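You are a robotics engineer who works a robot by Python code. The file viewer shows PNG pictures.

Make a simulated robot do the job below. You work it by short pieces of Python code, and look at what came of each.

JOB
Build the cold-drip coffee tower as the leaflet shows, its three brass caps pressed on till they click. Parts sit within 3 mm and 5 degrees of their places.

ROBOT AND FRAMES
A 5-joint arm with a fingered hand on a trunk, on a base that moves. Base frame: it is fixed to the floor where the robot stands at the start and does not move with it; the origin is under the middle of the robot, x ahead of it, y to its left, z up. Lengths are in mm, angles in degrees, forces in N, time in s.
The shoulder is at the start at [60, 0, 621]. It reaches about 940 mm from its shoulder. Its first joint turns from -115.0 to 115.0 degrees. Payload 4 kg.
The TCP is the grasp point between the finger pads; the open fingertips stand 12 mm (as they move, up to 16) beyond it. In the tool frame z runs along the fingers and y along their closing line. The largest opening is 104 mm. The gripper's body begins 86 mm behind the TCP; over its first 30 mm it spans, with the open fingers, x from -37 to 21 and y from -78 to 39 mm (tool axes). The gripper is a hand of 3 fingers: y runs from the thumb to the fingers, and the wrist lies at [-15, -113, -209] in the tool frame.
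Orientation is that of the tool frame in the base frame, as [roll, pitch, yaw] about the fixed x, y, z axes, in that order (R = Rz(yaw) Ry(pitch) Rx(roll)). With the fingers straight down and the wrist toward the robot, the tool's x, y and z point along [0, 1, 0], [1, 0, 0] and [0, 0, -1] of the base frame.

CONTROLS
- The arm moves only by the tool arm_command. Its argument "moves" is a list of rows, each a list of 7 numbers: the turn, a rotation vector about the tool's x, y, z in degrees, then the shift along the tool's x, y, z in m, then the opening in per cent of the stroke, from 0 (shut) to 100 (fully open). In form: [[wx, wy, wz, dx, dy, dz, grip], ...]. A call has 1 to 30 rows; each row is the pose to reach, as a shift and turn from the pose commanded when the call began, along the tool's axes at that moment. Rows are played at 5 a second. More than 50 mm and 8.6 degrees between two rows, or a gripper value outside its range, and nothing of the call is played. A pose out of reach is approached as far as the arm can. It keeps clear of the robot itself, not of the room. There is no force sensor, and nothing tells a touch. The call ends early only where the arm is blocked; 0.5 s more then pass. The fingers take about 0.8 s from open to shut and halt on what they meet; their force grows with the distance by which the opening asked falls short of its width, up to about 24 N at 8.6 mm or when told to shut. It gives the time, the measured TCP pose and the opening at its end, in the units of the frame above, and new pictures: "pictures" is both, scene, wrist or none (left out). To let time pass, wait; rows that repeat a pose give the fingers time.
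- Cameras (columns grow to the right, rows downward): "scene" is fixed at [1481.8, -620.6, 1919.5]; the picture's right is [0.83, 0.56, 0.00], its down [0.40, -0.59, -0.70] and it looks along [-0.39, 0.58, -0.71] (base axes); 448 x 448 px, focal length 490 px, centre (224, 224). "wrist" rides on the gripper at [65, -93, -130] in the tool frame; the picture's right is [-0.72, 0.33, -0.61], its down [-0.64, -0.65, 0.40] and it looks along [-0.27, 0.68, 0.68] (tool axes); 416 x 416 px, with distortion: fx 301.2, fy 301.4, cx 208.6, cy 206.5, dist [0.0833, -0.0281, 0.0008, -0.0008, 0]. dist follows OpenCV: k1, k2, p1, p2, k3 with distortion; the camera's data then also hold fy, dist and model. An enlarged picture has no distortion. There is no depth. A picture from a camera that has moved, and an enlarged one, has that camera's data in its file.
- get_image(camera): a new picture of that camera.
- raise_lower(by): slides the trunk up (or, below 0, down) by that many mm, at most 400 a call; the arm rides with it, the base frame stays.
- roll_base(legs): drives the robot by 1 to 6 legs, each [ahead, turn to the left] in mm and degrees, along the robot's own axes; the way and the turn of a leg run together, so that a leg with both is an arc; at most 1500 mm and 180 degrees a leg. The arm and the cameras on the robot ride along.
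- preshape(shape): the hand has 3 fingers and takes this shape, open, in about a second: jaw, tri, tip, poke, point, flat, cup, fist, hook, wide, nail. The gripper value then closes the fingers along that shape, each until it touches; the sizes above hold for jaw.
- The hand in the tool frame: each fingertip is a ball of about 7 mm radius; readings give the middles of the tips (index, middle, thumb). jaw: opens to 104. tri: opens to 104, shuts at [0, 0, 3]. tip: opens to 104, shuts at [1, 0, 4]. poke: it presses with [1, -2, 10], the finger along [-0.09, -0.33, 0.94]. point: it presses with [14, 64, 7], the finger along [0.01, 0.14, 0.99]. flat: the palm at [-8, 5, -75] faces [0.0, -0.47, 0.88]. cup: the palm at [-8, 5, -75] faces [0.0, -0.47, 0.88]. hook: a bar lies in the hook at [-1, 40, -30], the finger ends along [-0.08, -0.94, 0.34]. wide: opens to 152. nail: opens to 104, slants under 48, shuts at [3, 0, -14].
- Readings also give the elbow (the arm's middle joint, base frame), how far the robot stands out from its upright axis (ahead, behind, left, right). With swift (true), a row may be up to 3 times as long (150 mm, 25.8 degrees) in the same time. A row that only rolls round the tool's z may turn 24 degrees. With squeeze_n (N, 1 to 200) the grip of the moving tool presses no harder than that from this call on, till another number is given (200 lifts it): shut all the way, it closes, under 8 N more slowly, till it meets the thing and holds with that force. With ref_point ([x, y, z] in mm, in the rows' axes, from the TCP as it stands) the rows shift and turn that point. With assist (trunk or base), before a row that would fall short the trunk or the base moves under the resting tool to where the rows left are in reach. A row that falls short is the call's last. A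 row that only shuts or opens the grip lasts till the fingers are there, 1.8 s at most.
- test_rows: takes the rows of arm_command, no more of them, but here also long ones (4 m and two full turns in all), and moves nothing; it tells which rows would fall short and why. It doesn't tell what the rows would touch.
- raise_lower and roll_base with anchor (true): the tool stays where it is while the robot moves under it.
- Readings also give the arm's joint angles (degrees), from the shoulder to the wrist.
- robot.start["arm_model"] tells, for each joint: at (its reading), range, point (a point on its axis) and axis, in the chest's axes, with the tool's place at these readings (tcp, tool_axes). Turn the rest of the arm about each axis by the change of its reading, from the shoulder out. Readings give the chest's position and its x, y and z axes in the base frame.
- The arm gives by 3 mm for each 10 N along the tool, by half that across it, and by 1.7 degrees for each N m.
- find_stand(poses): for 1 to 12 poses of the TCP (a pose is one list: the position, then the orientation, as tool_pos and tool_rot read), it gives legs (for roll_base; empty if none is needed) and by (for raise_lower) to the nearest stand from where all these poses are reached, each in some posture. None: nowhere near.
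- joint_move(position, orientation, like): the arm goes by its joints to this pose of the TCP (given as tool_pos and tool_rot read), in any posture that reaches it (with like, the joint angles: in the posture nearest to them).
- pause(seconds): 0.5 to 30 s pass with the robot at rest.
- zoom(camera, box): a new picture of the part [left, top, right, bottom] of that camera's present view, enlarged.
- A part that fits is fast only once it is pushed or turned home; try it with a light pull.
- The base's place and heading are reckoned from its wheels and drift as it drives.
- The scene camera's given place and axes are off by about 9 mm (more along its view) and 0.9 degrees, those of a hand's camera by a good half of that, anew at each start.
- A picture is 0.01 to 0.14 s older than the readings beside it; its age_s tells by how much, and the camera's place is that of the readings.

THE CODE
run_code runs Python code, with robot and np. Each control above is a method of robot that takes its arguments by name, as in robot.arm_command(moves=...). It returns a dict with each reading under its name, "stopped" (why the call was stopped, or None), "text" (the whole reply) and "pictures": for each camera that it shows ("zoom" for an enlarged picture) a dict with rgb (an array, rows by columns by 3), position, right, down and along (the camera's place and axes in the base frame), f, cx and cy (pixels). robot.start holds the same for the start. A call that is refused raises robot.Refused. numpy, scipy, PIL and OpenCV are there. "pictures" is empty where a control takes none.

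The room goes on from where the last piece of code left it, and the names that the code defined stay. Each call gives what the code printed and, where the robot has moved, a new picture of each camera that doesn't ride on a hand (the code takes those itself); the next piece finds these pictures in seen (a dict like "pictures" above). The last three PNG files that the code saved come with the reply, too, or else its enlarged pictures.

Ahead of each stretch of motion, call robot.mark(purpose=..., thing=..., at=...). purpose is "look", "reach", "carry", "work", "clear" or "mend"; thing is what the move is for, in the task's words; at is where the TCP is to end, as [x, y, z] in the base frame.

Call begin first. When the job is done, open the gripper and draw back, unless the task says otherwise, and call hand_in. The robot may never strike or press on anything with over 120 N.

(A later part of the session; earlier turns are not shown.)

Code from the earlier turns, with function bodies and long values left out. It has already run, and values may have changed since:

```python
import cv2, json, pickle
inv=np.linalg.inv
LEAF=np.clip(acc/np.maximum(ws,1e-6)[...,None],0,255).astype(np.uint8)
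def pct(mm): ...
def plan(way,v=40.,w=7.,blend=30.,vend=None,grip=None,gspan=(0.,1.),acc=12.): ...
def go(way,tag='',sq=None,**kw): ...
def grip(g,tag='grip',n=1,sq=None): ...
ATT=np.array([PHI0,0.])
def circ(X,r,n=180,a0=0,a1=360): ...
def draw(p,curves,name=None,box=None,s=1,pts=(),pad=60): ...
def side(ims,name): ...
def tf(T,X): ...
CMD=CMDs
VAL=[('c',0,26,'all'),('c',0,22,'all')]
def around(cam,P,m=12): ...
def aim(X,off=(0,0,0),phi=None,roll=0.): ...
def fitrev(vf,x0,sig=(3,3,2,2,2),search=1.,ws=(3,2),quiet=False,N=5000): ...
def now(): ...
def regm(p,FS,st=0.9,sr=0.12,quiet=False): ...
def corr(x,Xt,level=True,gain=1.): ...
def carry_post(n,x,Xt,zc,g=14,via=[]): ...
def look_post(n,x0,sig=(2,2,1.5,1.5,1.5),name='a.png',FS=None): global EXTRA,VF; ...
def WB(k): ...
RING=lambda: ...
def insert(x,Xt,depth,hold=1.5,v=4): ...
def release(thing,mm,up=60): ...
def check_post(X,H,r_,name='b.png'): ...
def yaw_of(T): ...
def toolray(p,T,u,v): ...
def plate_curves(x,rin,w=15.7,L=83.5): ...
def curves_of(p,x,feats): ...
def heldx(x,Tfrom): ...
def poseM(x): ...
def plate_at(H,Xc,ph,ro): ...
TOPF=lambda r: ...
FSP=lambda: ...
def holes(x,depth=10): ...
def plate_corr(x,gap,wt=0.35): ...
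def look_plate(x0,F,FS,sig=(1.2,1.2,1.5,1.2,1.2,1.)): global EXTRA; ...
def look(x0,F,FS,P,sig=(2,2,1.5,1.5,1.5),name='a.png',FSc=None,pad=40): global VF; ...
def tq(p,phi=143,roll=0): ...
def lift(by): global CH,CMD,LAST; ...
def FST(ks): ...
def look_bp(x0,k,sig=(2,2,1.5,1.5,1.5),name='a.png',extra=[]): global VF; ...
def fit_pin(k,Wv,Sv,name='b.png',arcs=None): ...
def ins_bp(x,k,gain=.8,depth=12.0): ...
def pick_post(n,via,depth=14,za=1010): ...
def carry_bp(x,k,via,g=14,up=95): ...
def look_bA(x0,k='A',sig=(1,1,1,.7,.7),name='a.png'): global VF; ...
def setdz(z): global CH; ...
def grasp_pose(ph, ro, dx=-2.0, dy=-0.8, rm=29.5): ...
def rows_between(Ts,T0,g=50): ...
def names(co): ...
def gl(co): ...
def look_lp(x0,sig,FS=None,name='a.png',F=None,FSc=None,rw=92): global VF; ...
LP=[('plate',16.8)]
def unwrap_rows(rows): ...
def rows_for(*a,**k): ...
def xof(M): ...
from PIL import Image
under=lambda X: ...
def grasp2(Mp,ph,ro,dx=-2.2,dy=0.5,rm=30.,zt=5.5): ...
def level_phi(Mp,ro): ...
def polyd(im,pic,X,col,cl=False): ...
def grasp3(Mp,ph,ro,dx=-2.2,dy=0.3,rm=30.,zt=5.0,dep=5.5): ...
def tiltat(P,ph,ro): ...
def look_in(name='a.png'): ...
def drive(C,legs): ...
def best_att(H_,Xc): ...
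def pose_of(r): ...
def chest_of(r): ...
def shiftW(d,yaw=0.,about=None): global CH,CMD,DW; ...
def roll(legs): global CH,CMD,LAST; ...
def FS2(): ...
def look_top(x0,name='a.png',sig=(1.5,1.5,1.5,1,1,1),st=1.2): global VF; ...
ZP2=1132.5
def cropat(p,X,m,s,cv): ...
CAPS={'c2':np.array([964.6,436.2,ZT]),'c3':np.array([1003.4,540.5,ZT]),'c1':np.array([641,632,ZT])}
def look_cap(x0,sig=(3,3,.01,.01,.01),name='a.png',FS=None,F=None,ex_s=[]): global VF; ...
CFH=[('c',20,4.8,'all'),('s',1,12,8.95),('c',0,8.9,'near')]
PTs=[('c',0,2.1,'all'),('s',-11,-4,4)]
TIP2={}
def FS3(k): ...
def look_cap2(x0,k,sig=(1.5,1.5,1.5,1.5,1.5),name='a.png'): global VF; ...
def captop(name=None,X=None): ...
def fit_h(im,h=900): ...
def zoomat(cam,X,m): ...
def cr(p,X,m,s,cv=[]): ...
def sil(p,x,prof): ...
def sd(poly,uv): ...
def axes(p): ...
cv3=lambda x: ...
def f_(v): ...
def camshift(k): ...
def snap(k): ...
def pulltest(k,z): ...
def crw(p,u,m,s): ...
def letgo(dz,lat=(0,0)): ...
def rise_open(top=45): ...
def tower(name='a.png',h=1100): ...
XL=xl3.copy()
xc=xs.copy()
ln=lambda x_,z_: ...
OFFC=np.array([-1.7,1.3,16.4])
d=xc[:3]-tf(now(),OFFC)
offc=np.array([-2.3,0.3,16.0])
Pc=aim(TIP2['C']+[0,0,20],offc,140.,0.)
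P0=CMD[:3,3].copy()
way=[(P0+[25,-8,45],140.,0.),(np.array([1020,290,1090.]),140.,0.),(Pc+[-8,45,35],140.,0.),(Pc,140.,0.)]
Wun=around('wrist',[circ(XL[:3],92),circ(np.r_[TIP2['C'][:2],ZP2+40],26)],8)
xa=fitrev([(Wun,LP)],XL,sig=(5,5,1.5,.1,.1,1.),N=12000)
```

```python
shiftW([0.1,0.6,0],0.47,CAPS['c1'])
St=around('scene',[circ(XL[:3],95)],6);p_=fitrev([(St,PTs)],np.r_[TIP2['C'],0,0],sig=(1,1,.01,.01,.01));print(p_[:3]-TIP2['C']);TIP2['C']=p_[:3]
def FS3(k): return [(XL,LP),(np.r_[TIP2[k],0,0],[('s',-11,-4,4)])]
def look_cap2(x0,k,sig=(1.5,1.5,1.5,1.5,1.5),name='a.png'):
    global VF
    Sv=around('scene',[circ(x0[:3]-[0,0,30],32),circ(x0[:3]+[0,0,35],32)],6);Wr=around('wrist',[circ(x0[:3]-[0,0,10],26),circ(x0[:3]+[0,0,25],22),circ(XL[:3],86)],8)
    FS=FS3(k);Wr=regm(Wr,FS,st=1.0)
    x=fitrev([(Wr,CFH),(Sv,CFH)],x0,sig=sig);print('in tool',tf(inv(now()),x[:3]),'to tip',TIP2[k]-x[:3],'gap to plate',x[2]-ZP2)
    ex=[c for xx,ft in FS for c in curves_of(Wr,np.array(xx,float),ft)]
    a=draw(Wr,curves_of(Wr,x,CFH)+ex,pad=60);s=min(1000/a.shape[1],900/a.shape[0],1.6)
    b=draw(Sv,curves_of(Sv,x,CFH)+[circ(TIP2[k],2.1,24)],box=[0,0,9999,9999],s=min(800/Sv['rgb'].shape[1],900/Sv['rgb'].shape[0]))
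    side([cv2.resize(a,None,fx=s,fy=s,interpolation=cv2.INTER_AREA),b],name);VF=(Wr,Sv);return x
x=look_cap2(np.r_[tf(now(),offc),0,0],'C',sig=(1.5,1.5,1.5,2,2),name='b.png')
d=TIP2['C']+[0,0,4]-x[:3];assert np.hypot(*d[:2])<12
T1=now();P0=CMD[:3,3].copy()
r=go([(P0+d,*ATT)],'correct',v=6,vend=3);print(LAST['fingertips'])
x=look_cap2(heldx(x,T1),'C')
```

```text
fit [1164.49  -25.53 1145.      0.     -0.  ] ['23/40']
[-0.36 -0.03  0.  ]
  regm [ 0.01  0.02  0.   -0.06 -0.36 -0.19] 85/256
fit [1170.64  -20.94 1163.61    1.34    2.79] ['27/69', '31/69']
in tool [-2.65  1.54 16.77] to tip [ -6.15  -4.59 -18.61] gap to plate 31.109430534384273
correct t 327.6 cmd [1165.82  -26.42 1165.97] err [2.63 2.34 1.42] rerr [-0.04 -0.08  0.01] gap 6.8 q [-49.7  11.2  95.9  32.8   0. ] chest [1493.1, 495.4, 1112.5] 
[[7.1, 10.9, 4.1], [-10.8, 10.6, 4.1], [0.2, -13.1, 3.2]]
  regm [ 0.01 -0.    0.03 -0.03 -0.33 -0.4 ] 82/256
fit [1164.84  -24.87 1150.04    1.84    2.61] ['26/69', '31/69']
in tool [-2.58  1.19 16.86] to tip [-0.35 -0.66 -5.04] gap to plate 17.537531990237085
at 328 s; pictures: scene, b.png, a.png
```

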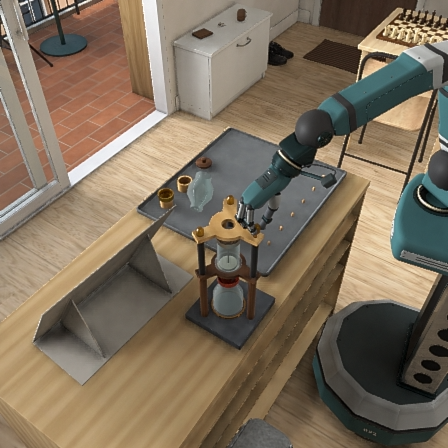

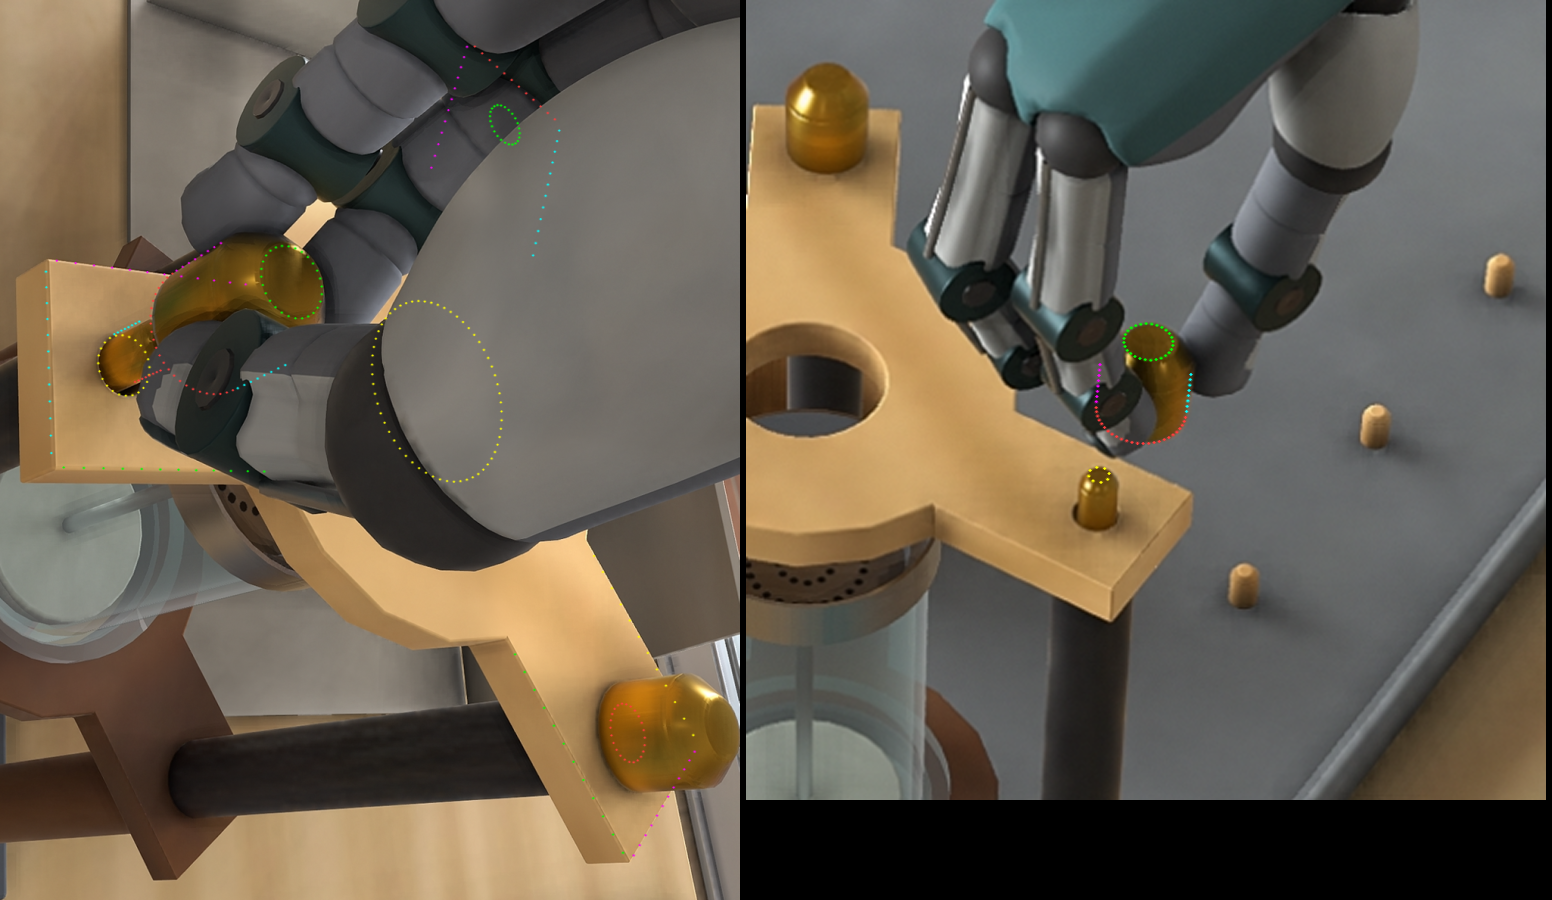

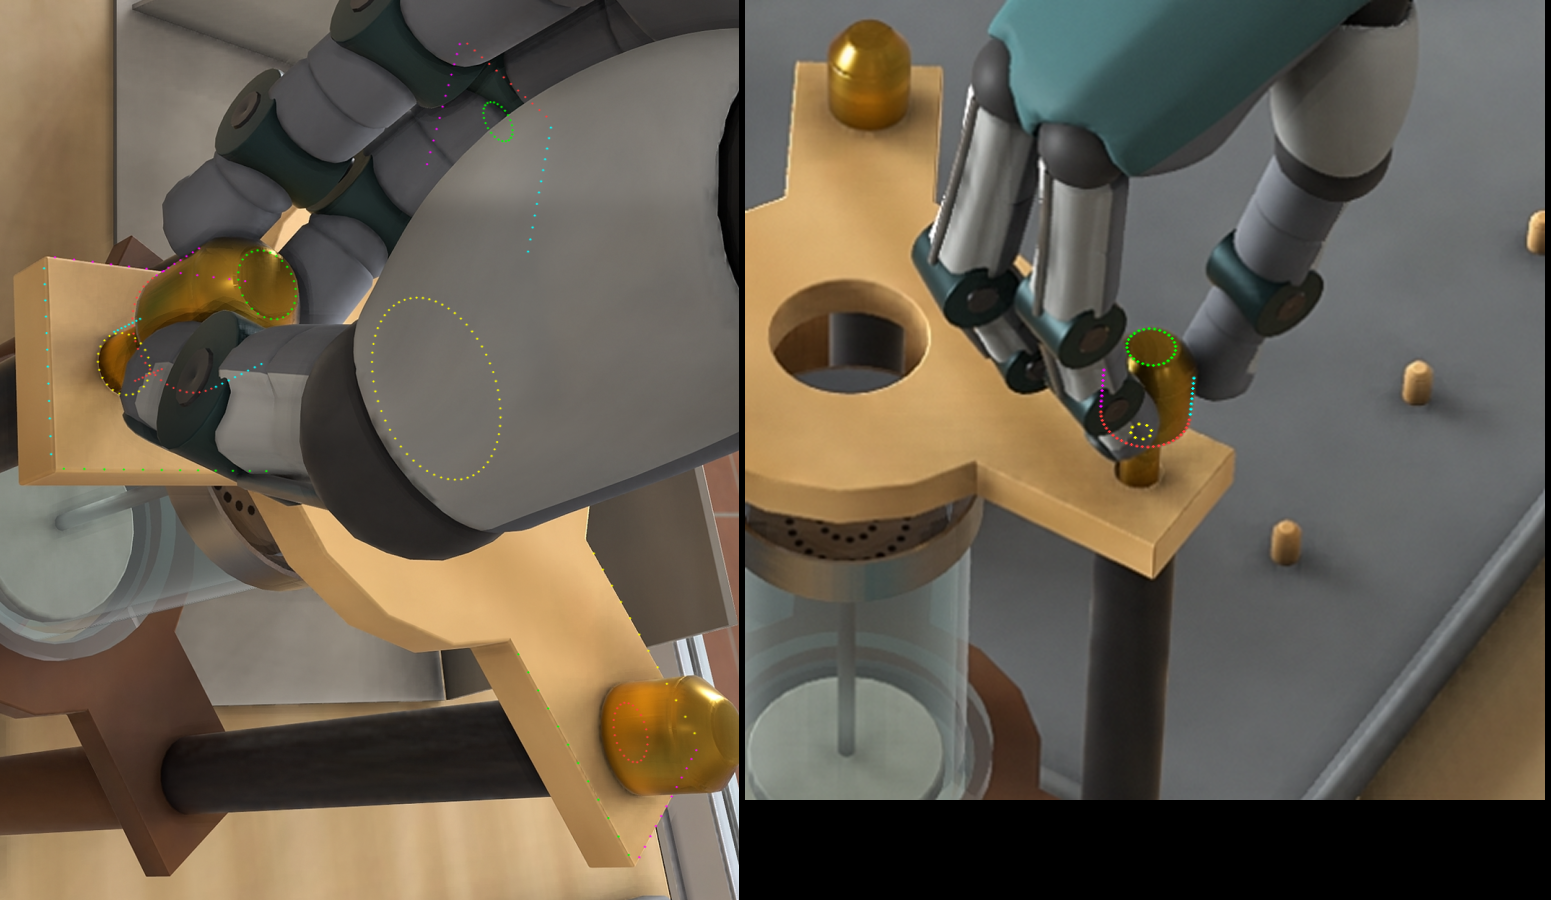

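```python
xq=x.copy();xq[3:5]*=.65
T1=now();c=corr(xq,TIP2['C']+[0,0,2.5]);print(c)
r=go([c,(c[0]+[0,0,-2.5-10.8],c[1],c[2])],'insert',v=3.2,w=1.5,blend=.5,vend=3,acc=3);print(LAST['fingertips'])
x=look_cap2(heldx(x,T1),'C',sig=(1.5,1.5,2,2,2))
```

```text
(array([1165.01,  -26.85, 1163.51]), np.float64(139.7273162515043), np.float64(3.187926503148523))
insert t 329.5 cmd [1165.01  -26.85 1150.21] err [5.94 1.79 1.09] rerr [ 0.1  -0.1   0.09] gap 6.8 q [-49.6  11.8  98.   30.    3.4] chest [1493.1, 495.3, 1112.5] 
[[7.1, 10.9, 4.1], [-10.8, 10.6, 4.1], [0.2, -13.1, 3.2]]
  regm [ 0.04  0.1  -0.06  1.37 -0.11  0.06] 61/256
fit [1165.13  -25.99 1133.79    1.26    0.35] ['24/69', '23/69']
in tool [-4.23  2.24 16.77] to tip [-0.65  0.46 11.21] gap to plate 1.2939255163296366
at 329 s; pictures: scene, a.png
```

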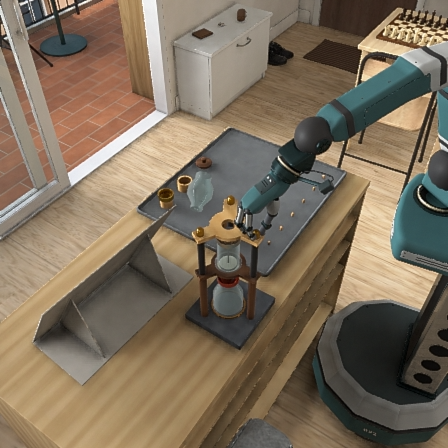

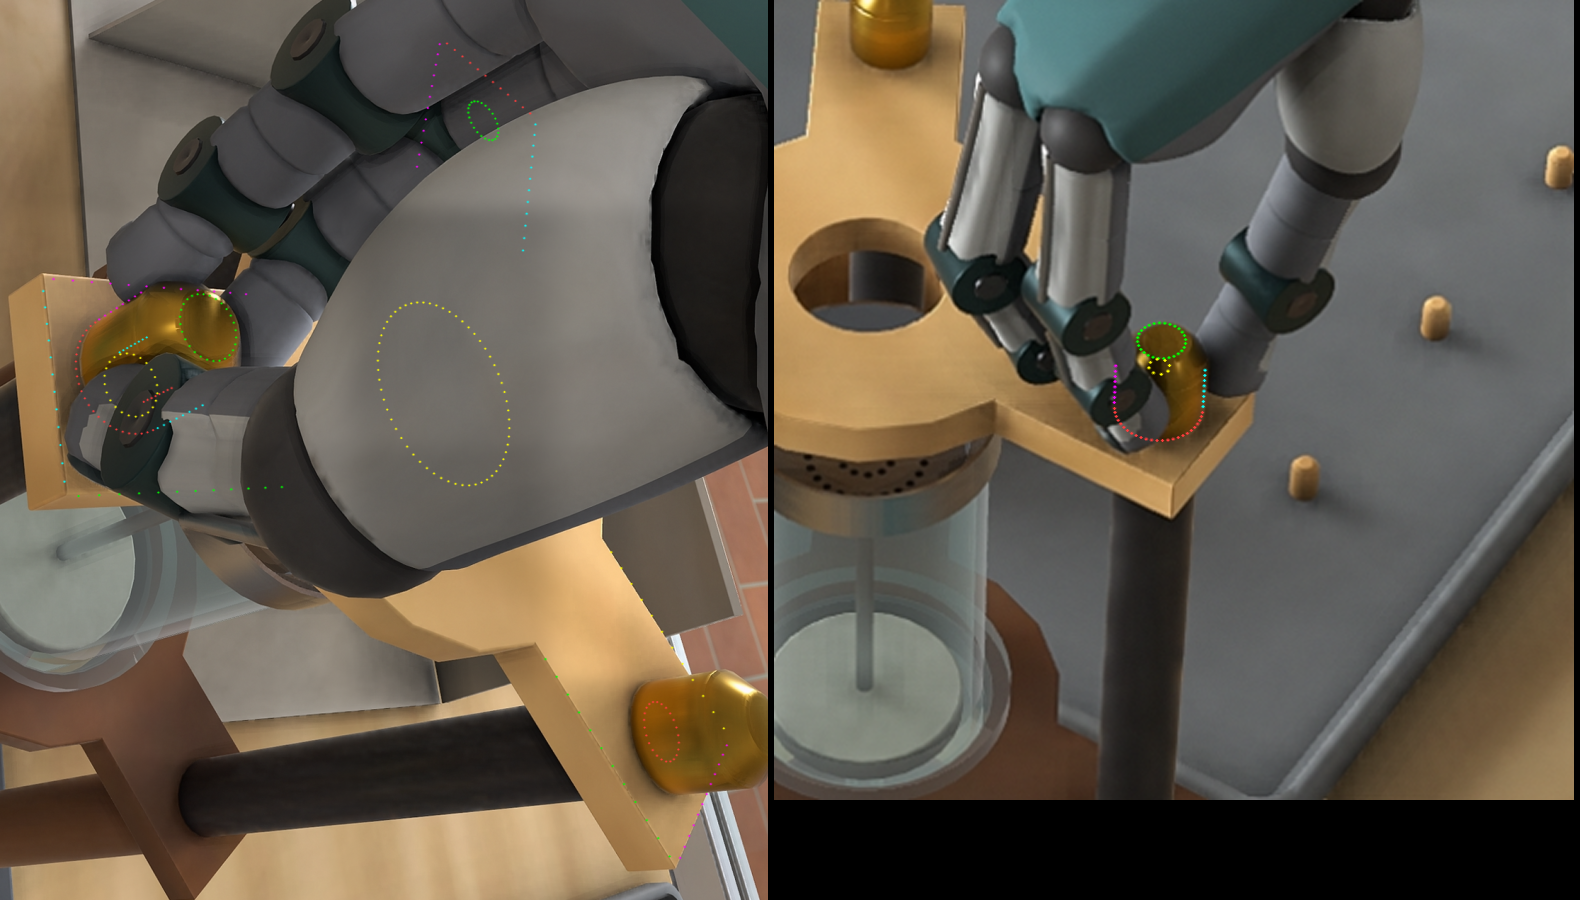

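```python
import inspect, time
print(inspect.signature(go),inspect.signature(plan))
print(LAST['tool_pos'],LAST.get('opening'),LAST['fingertips'])
P0c=CMD[:3,3].copy()
robot.mark(purpose='work',thing='third brass cap',at=list(P0c-[0,0,6.5]))
r=go([(P0c-[0,0,6.8],*ATT)],'press',v=2.5,vend=2,acc=3,sq=19)
print(LAST['tool_pos'],LAST['fingertips'],now()[:3,3])
xC=look_cap2(np.r_[TIP2['C'][:2],ZP2+.5,0,0],'C')
print(xC)
```

```text
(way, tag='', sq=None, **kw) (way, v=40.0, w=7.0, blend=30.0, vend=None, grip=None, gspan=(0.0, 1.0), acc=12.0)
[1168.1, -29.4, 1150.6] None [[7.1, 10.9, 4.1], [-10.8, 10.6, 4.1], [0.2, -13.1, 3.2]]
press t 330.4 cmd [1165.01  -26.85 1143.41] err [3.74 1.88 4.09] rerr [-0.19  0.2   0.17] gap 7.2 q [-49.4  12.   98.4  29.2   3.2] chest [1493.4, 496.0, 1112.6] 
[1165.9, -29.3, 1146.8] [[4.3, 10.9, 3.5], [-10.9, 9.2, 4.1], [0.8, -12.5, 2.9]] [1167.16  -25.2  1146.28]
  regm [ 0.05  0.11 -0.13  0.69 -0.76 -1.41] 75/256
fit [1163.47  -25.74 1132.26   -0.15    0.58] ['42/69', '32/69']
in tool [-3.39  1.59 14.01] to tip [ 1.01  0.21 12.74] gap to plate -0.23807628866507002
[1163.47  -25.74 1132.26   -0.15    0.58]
at 330 s; pictures: scene, a.png
```

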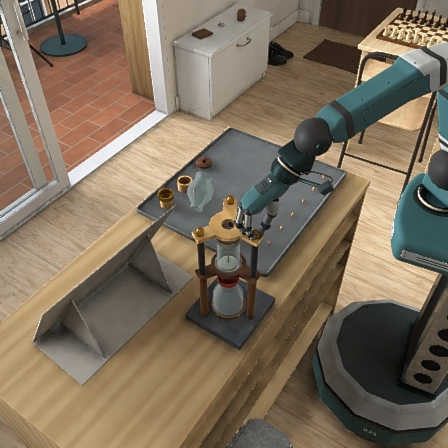

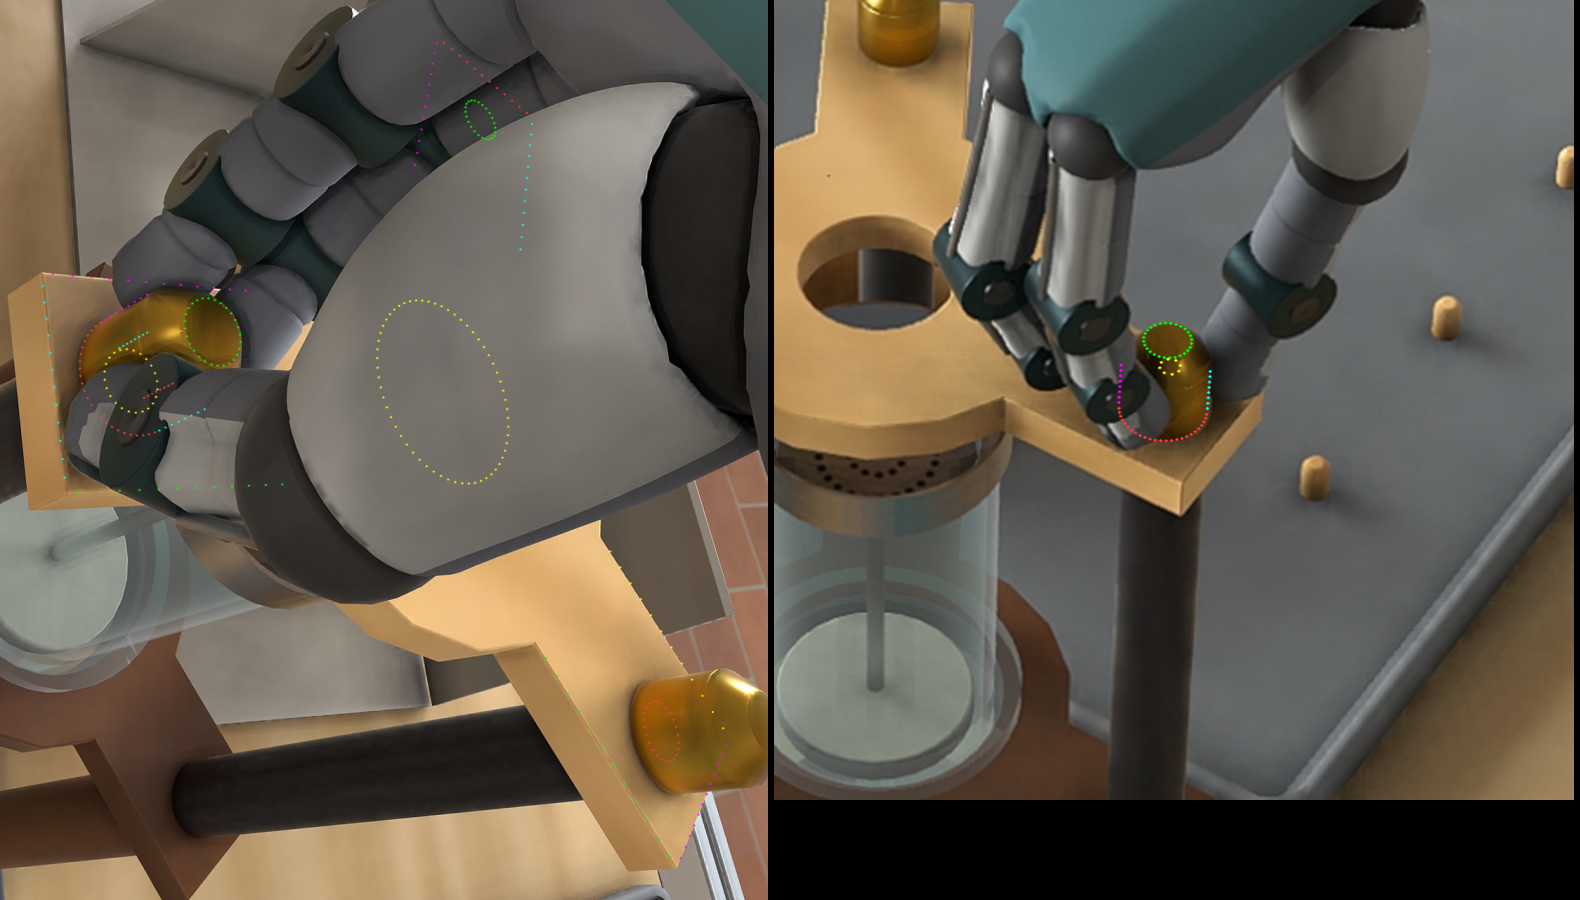

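```python
robot.mark(purpose='work',thing='third brass cap',at=list(np.r_[CMD[:2,3],1149.2]))
pulltest('C',1149.2);print(LAST['tool_pos'],now()[:3,3])
```

```text
pull t 331.4 cmd [1165.01  -26.85 1149.2 ] err [ 4.04  2.68 -0.71] rerr [ 0.1  -0.1  -0.01] gap 7.1 q [-49.5  11.8  98.3  29.7   3.2] chest [1493.0, 495.3, 1112.4] 
[[4.3, 10.9, 3.5], [-10.9, 9.2, 4.1], [0.8, -12.5, 2.9]]
[1166.2, -28.5, 1147.8] [1168.54  -24.27 1148.3 ]
at 331 s; pictures: scene, a.png
```

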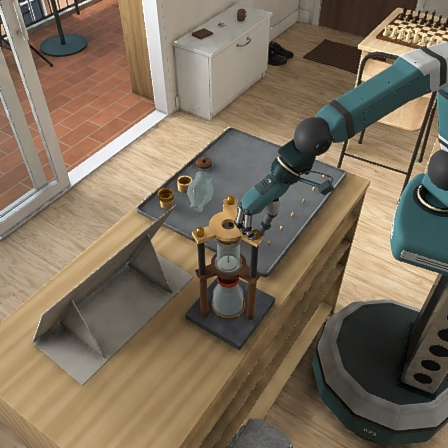

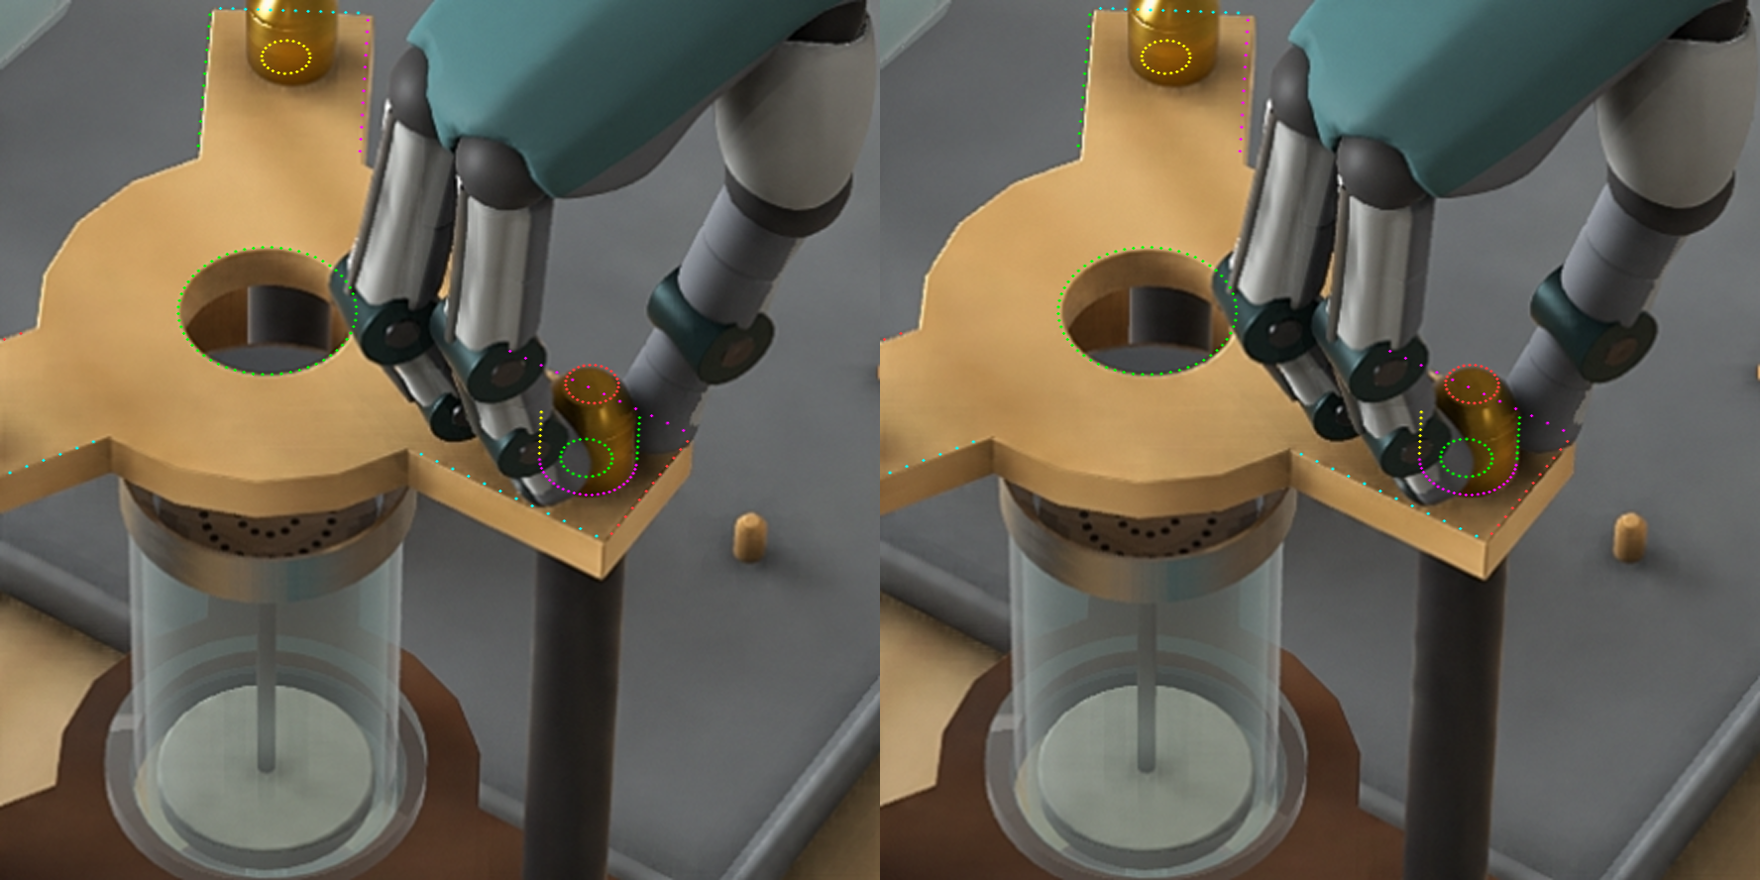

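```python
Wa=robot.get_image(camera='wrist')['pictures']['wrist']
Za=around('wrist',[circ(np.r_[TIP2['C'][:2],ZP2-10],26),circ(np.r_[TIP2['C'][:2],ZP2+25],22)],8)
robot.mark(purpose='work',thing='third brass cap',at=list(np.r_[CMD[:2,3],1151.4]))
pulltest('C',1151.4);print(LAST['tool_pos'],now()[:3,3])
Zb=around('wrist',[circ(np.r_[TIP2['C'][:2],ZP2-10],26),circ(np.r_[TIP2['C'][:2],ZP2+25],22)],8)
side([fit_h(Za['rgb'],800),fit_h(Zb['rgb'],800)],'b.png')
```

```text
pull t 331.9 cmd [1165.01  -26.85 1151.4 ] err [3.44 3.08 0.49] rerr [ 0.1  -0.1  -0.01] gap 7.1 q [-49.4  11.8  97.9  30.1   3.2] chest [1493.0, 495.3, 1112.5] 
[[4.3, 10.9, 3.5], [-11.8, 10.0, 3.6], [0.8, -12.5, 2.9]]
[1165.6, -28.1, 1151.2] [1167.23  -24.47 1151.28]
at 332 s; pictures: scene, a.png, b.png
```

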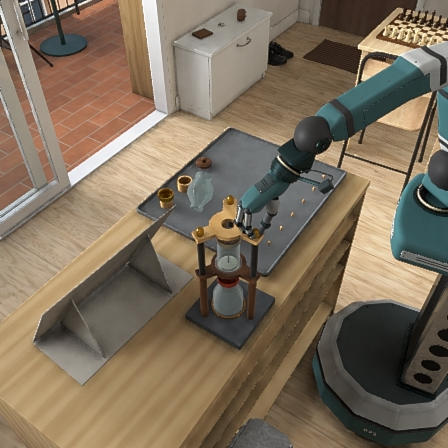

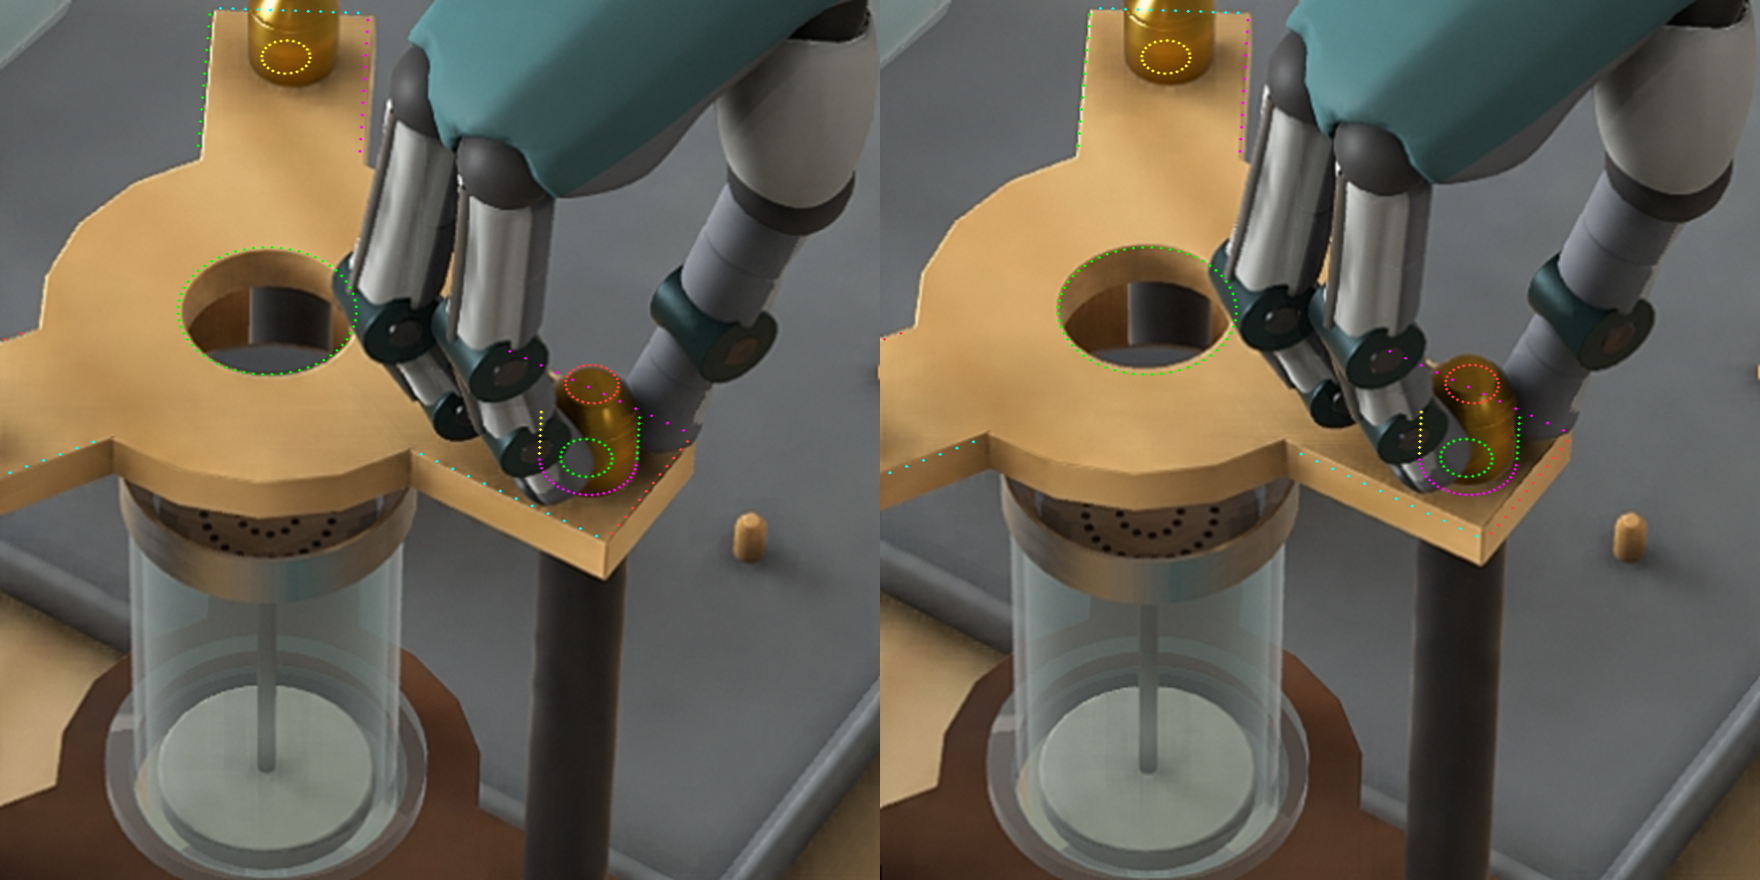

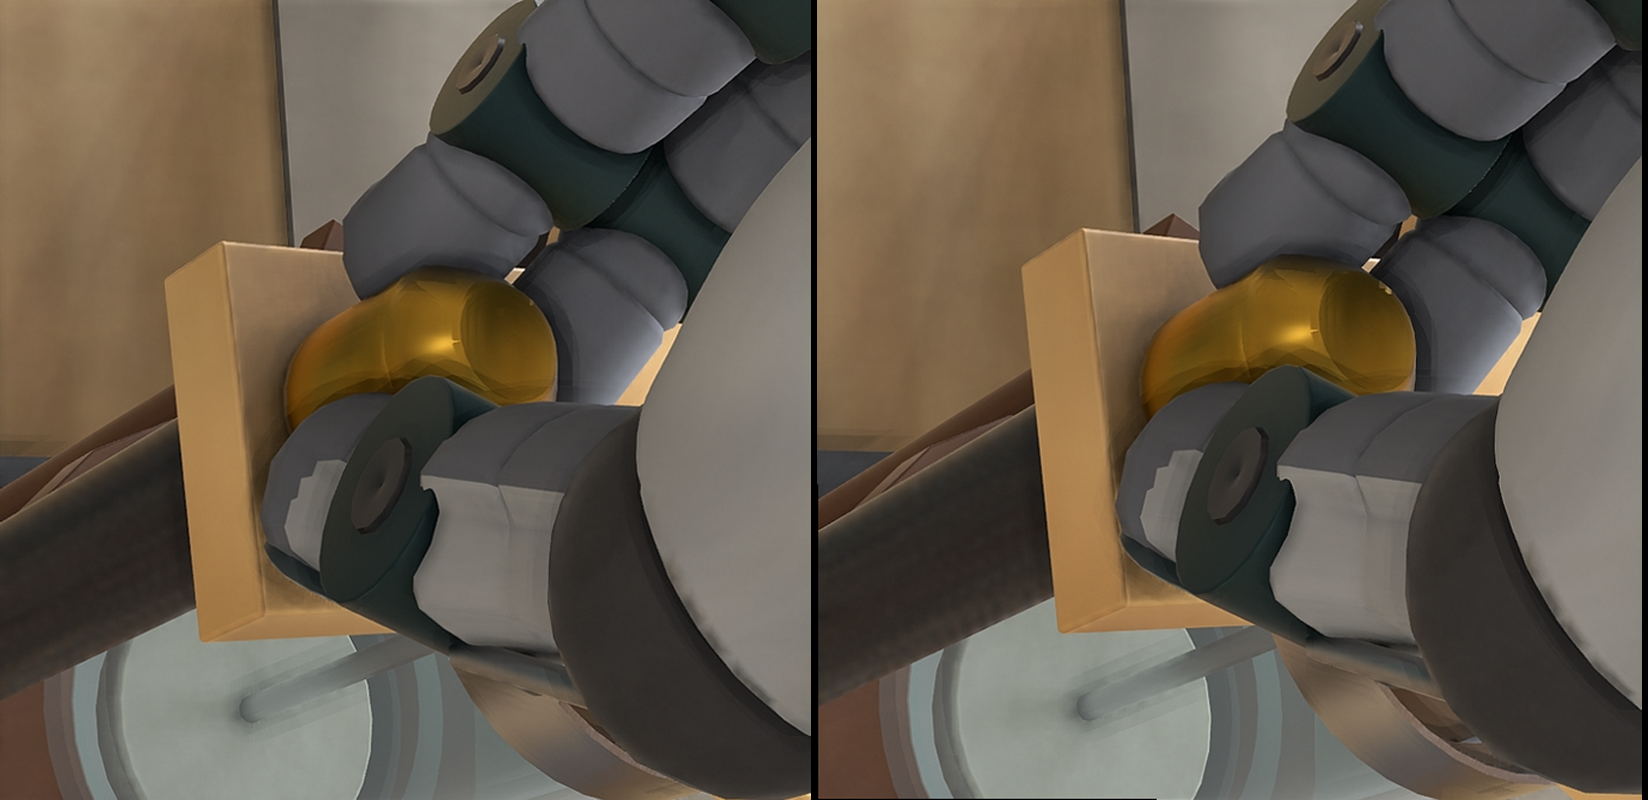

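```python
robot.mark(purpose='work',thing='third brass cap',at=list(np.r_[CMD[:2,3],1148.6]))
go([(np.r_[CMD[:2,3],1148.6],*ATT)],'seat',v=3,vend=2,acc=3);print(LAST['tool_pos'])
robot.mark(purpose='clear',thing='third brass cap',at=list(CMD[:3,3]+[0,0,45]))
rise_open();print(LAST['tool_pos'])
abc=tower()
```

```text
seat t 332.7 cmd [1165.01  -26.85 1148.6 ] err [ 3.54  2.98 -1.21] rerr [ 0.1  -0.1  -0.01] gap 7.1 q [-49.4  11.9  98.3  29.6   3.2] chest [1493.1, 495.4, 1112.5] 
[1165.7, -28.2, 1146.7]
let go t 335.0 cmd [1165.01  -26.85 1193.6 ] err [4.14 3.18 0.39] rerr [ 0.1  -0.1  -0.01] gap 33.3 q [-49.4  10.5  92.6  36.8   3.3] chest [1493.1, 495.4, 1112.5] 
[1166.3, -28.0, 1193.3]
fit [1094.47  -28.19 1132.5    -0.18   -0.01 -117.28] ['116/240']
fit [1093.98  -28.25  997.8    -0.01   -0.09  121.25] ['81/240']
fit [1093.66  -28.63 1083.3    -0.03    0.04] ['106/106']
light off centre [ 1.27 -0.02] 2.7205220064062274 dark [ 0.78 -0.08] 1.2466136445523262 cyl [ 0.45 -0.46]
at 335 s; pictures: scene, a.png
```

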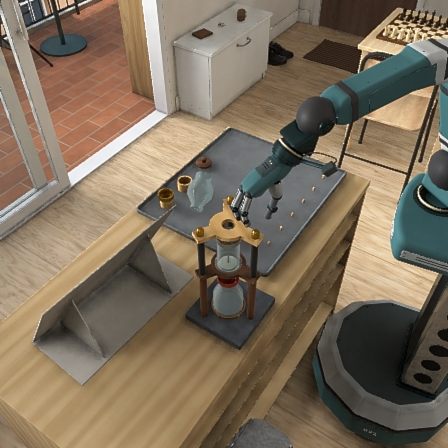

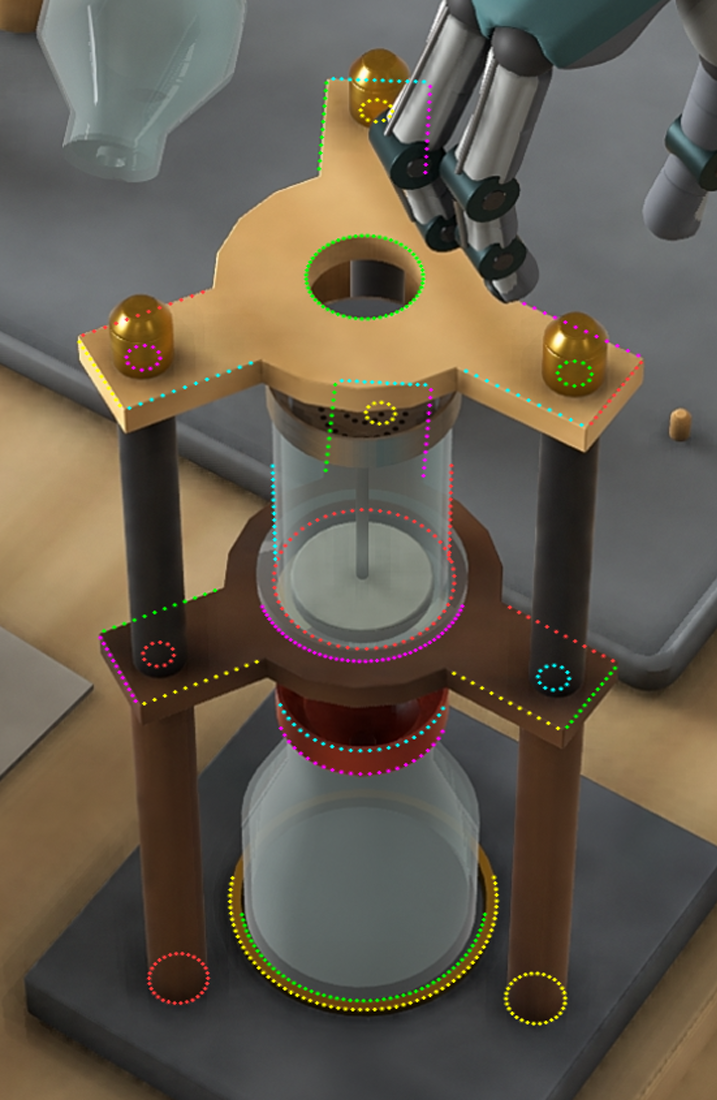

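```python
XL=abc[0].copy();XL[3:5]=0
print(VAL)
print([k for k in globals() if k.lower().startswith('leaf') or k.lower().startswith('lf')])
Sv=around('scene',[circ(np.array([688,184,810.]),45),circ(np.array([688,184,880.]),45)],4)
xv=fitrev([(Sv,VAL)],np.array([688,184,856,0,0.]),sig=(3,3,.01,.01,.01))
a=draw(Sv,curves_of(Sv,xv,VAL),box=[0,0,9999,9999],s=2)
Sb=around('scene',[circ(np.array([730,300,810.]),160),circ(np.array([730,300,890.]),160)],4)
side([fit_h(a,900),fit_h(Sb['rgb'],900)],'a.png')
import os;print([f for f in os.listdir('.') if f.endswith('.png')])
```

```text
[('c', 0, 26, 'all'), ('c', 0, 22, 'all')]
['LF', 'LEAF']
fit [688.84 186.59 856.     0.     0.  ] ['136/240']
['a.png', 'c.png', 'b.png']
at 335 s; pictures: a.png
```

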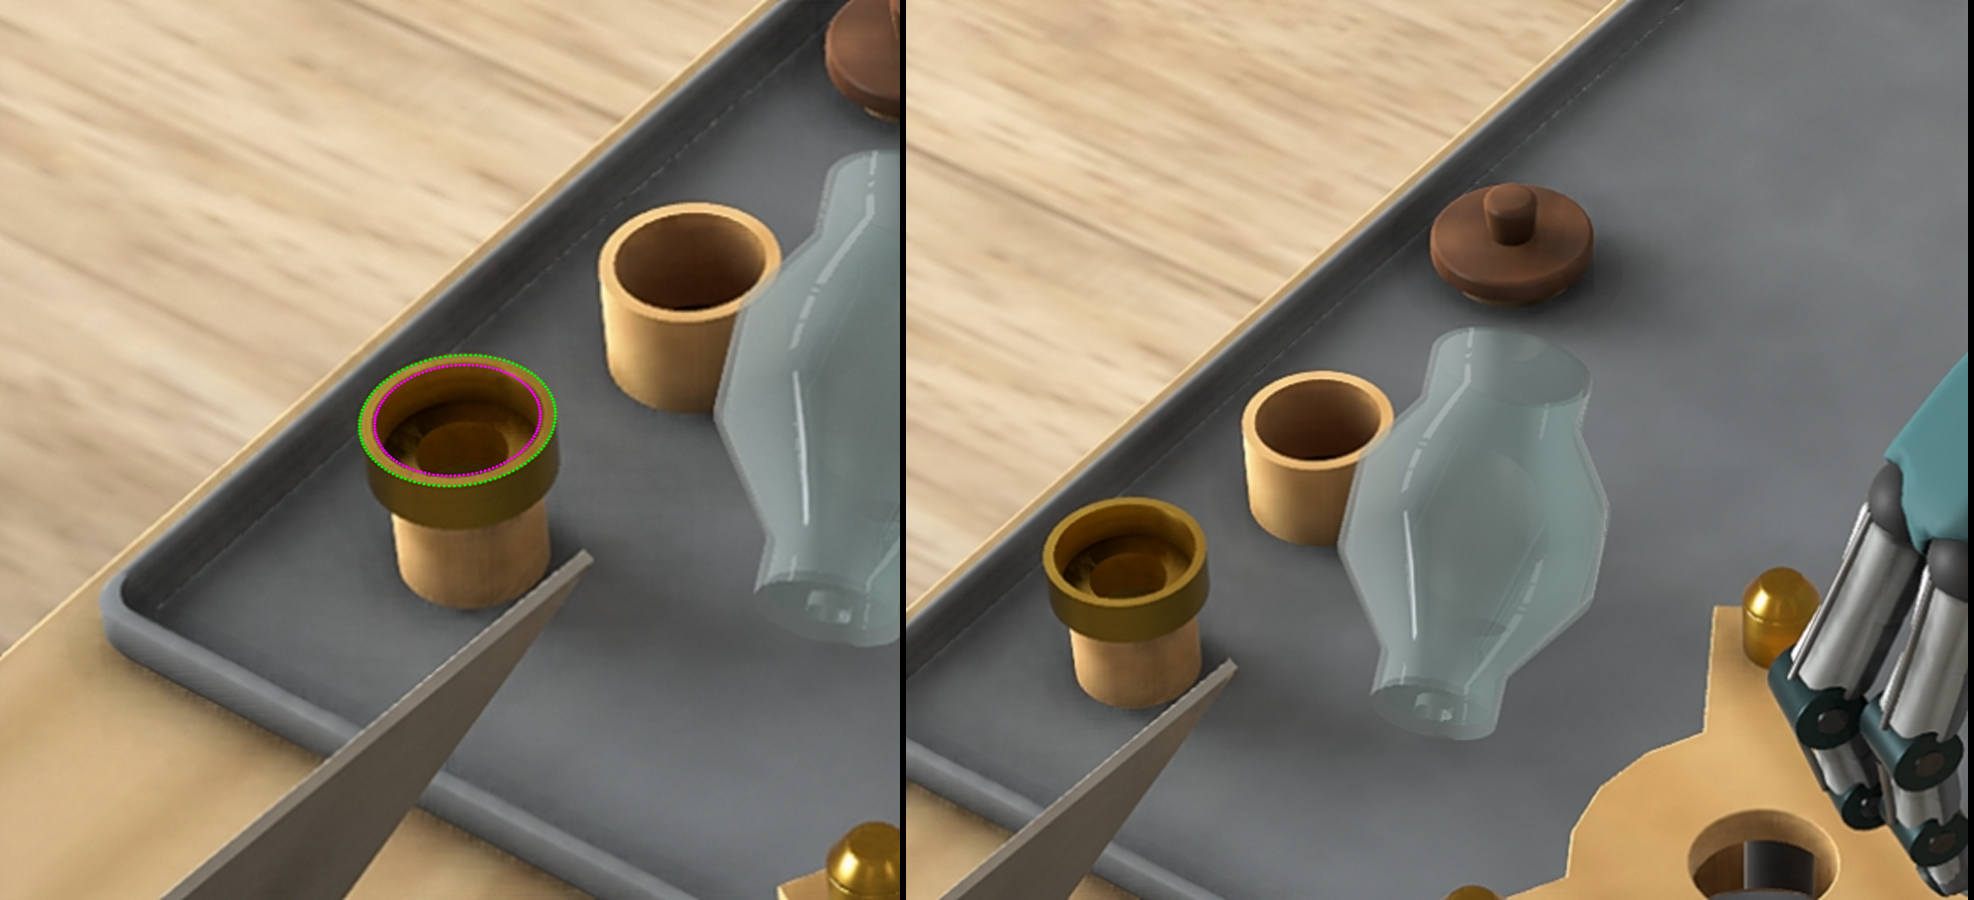

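```python
for n in ('LF','LEAF'):
    v=globals()[n];print(n,type(v),getattr(v,'shape',None),list(v.keys()) if isinstance(v,dict) else (v if not hasattr(v,'shape') or v.size<60 else ''))
cands=[(k,v['rgb'].shape) for k,v in globals().items() if isinstance(v,dict) and 'rgb' in v]
print(cands)
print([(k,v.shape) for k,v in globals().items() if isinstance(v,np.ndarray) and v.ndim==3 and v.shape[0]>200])
```

```text
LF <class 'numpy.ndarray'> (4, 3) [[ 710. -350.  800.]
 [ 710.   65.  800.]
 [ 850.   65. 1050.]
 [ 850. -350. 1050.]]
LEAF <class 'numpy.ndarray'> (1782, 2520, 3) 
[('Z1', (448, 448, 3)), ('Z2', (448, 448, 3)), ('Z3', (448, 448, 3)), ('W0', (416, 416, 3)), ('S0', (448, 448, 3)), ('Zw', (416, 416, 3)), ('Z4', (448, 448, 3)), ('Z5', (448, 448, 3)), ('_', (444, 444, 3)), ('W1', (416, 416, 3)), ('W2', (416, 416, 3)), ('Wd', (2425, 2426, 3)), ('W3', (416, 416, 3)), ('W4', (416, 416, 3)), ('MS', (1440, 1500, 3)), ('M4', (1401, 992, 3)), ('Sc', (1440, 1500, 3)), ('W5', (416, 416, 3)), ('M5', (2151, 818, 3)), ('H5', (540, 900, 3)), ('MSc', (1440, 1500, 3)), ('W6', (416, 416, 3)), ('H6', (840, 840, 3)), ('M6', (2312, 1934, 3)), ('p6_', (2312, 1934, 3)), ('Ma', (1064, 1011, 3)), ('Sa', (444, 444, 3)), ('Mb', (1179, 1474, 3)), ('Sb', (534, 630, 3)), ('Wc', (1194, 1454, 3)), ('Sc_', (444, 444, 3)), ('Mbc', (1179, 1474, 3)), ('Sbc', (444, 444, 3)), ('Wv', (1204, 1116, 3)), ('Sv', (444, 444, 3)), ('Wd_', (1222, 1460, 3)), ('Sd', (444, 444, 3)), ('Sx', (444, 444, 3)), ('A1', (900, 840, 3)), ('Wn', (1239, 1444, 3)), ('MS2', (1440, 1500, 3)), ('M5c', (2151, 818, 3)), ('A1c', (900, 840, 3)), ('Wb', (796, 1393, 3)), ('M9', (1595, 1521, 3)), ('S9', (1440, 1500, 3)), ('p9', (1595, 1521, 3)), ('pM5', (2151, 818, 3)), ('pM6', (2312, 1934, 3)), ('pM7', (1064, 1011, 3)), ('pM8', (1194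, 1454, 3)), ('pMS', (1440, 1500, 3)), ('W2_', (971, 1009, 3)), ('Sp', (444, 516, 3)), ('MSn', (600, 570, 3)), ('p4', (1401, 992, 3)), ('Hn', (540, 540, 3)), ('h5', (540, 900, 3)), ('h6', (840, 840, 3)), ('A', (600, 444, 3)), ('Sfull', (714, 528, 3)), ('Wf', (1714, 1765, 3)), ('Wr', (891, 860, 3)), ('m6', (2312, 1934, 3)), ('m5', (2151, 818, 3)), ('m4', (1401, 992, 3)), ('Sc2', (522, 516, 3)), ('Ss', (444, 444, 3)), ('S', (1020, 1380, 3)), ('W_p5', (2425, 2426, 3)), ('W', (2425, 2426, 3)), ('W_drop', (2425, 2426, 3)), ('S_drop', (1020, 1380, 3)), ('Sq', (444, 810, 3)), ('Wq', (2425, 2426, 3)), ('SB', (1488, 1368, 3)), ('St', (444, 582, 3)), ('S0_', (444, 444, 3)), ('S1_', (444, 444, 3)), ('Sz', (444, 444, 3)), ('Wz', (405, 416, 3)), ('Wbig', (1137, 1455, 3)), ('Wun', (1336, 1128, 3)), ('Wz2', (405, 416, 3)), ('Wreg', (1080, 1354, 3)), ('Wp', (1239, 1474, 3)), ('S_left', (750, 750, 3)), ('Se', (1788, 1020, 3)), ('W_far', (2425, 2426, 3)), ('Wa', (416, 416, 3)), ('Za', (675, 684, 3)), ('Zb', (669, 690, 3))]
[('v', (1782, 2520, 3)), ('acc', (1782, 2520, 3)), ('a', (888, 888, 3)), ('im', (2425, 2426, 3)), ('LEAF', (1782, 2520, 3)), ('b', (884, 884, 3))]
at 335 s; pictures: none, as the robot has not moved
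```

```python
im_=np.clip(LEAF,0,255).astype(np.uint8)
Image.fromarray(cv2.resize(im_,(1800,1273),interpolation=cv2.INTER_AREA)).save('a.png')
```

```text
at 335 s; pictures: a.png
```

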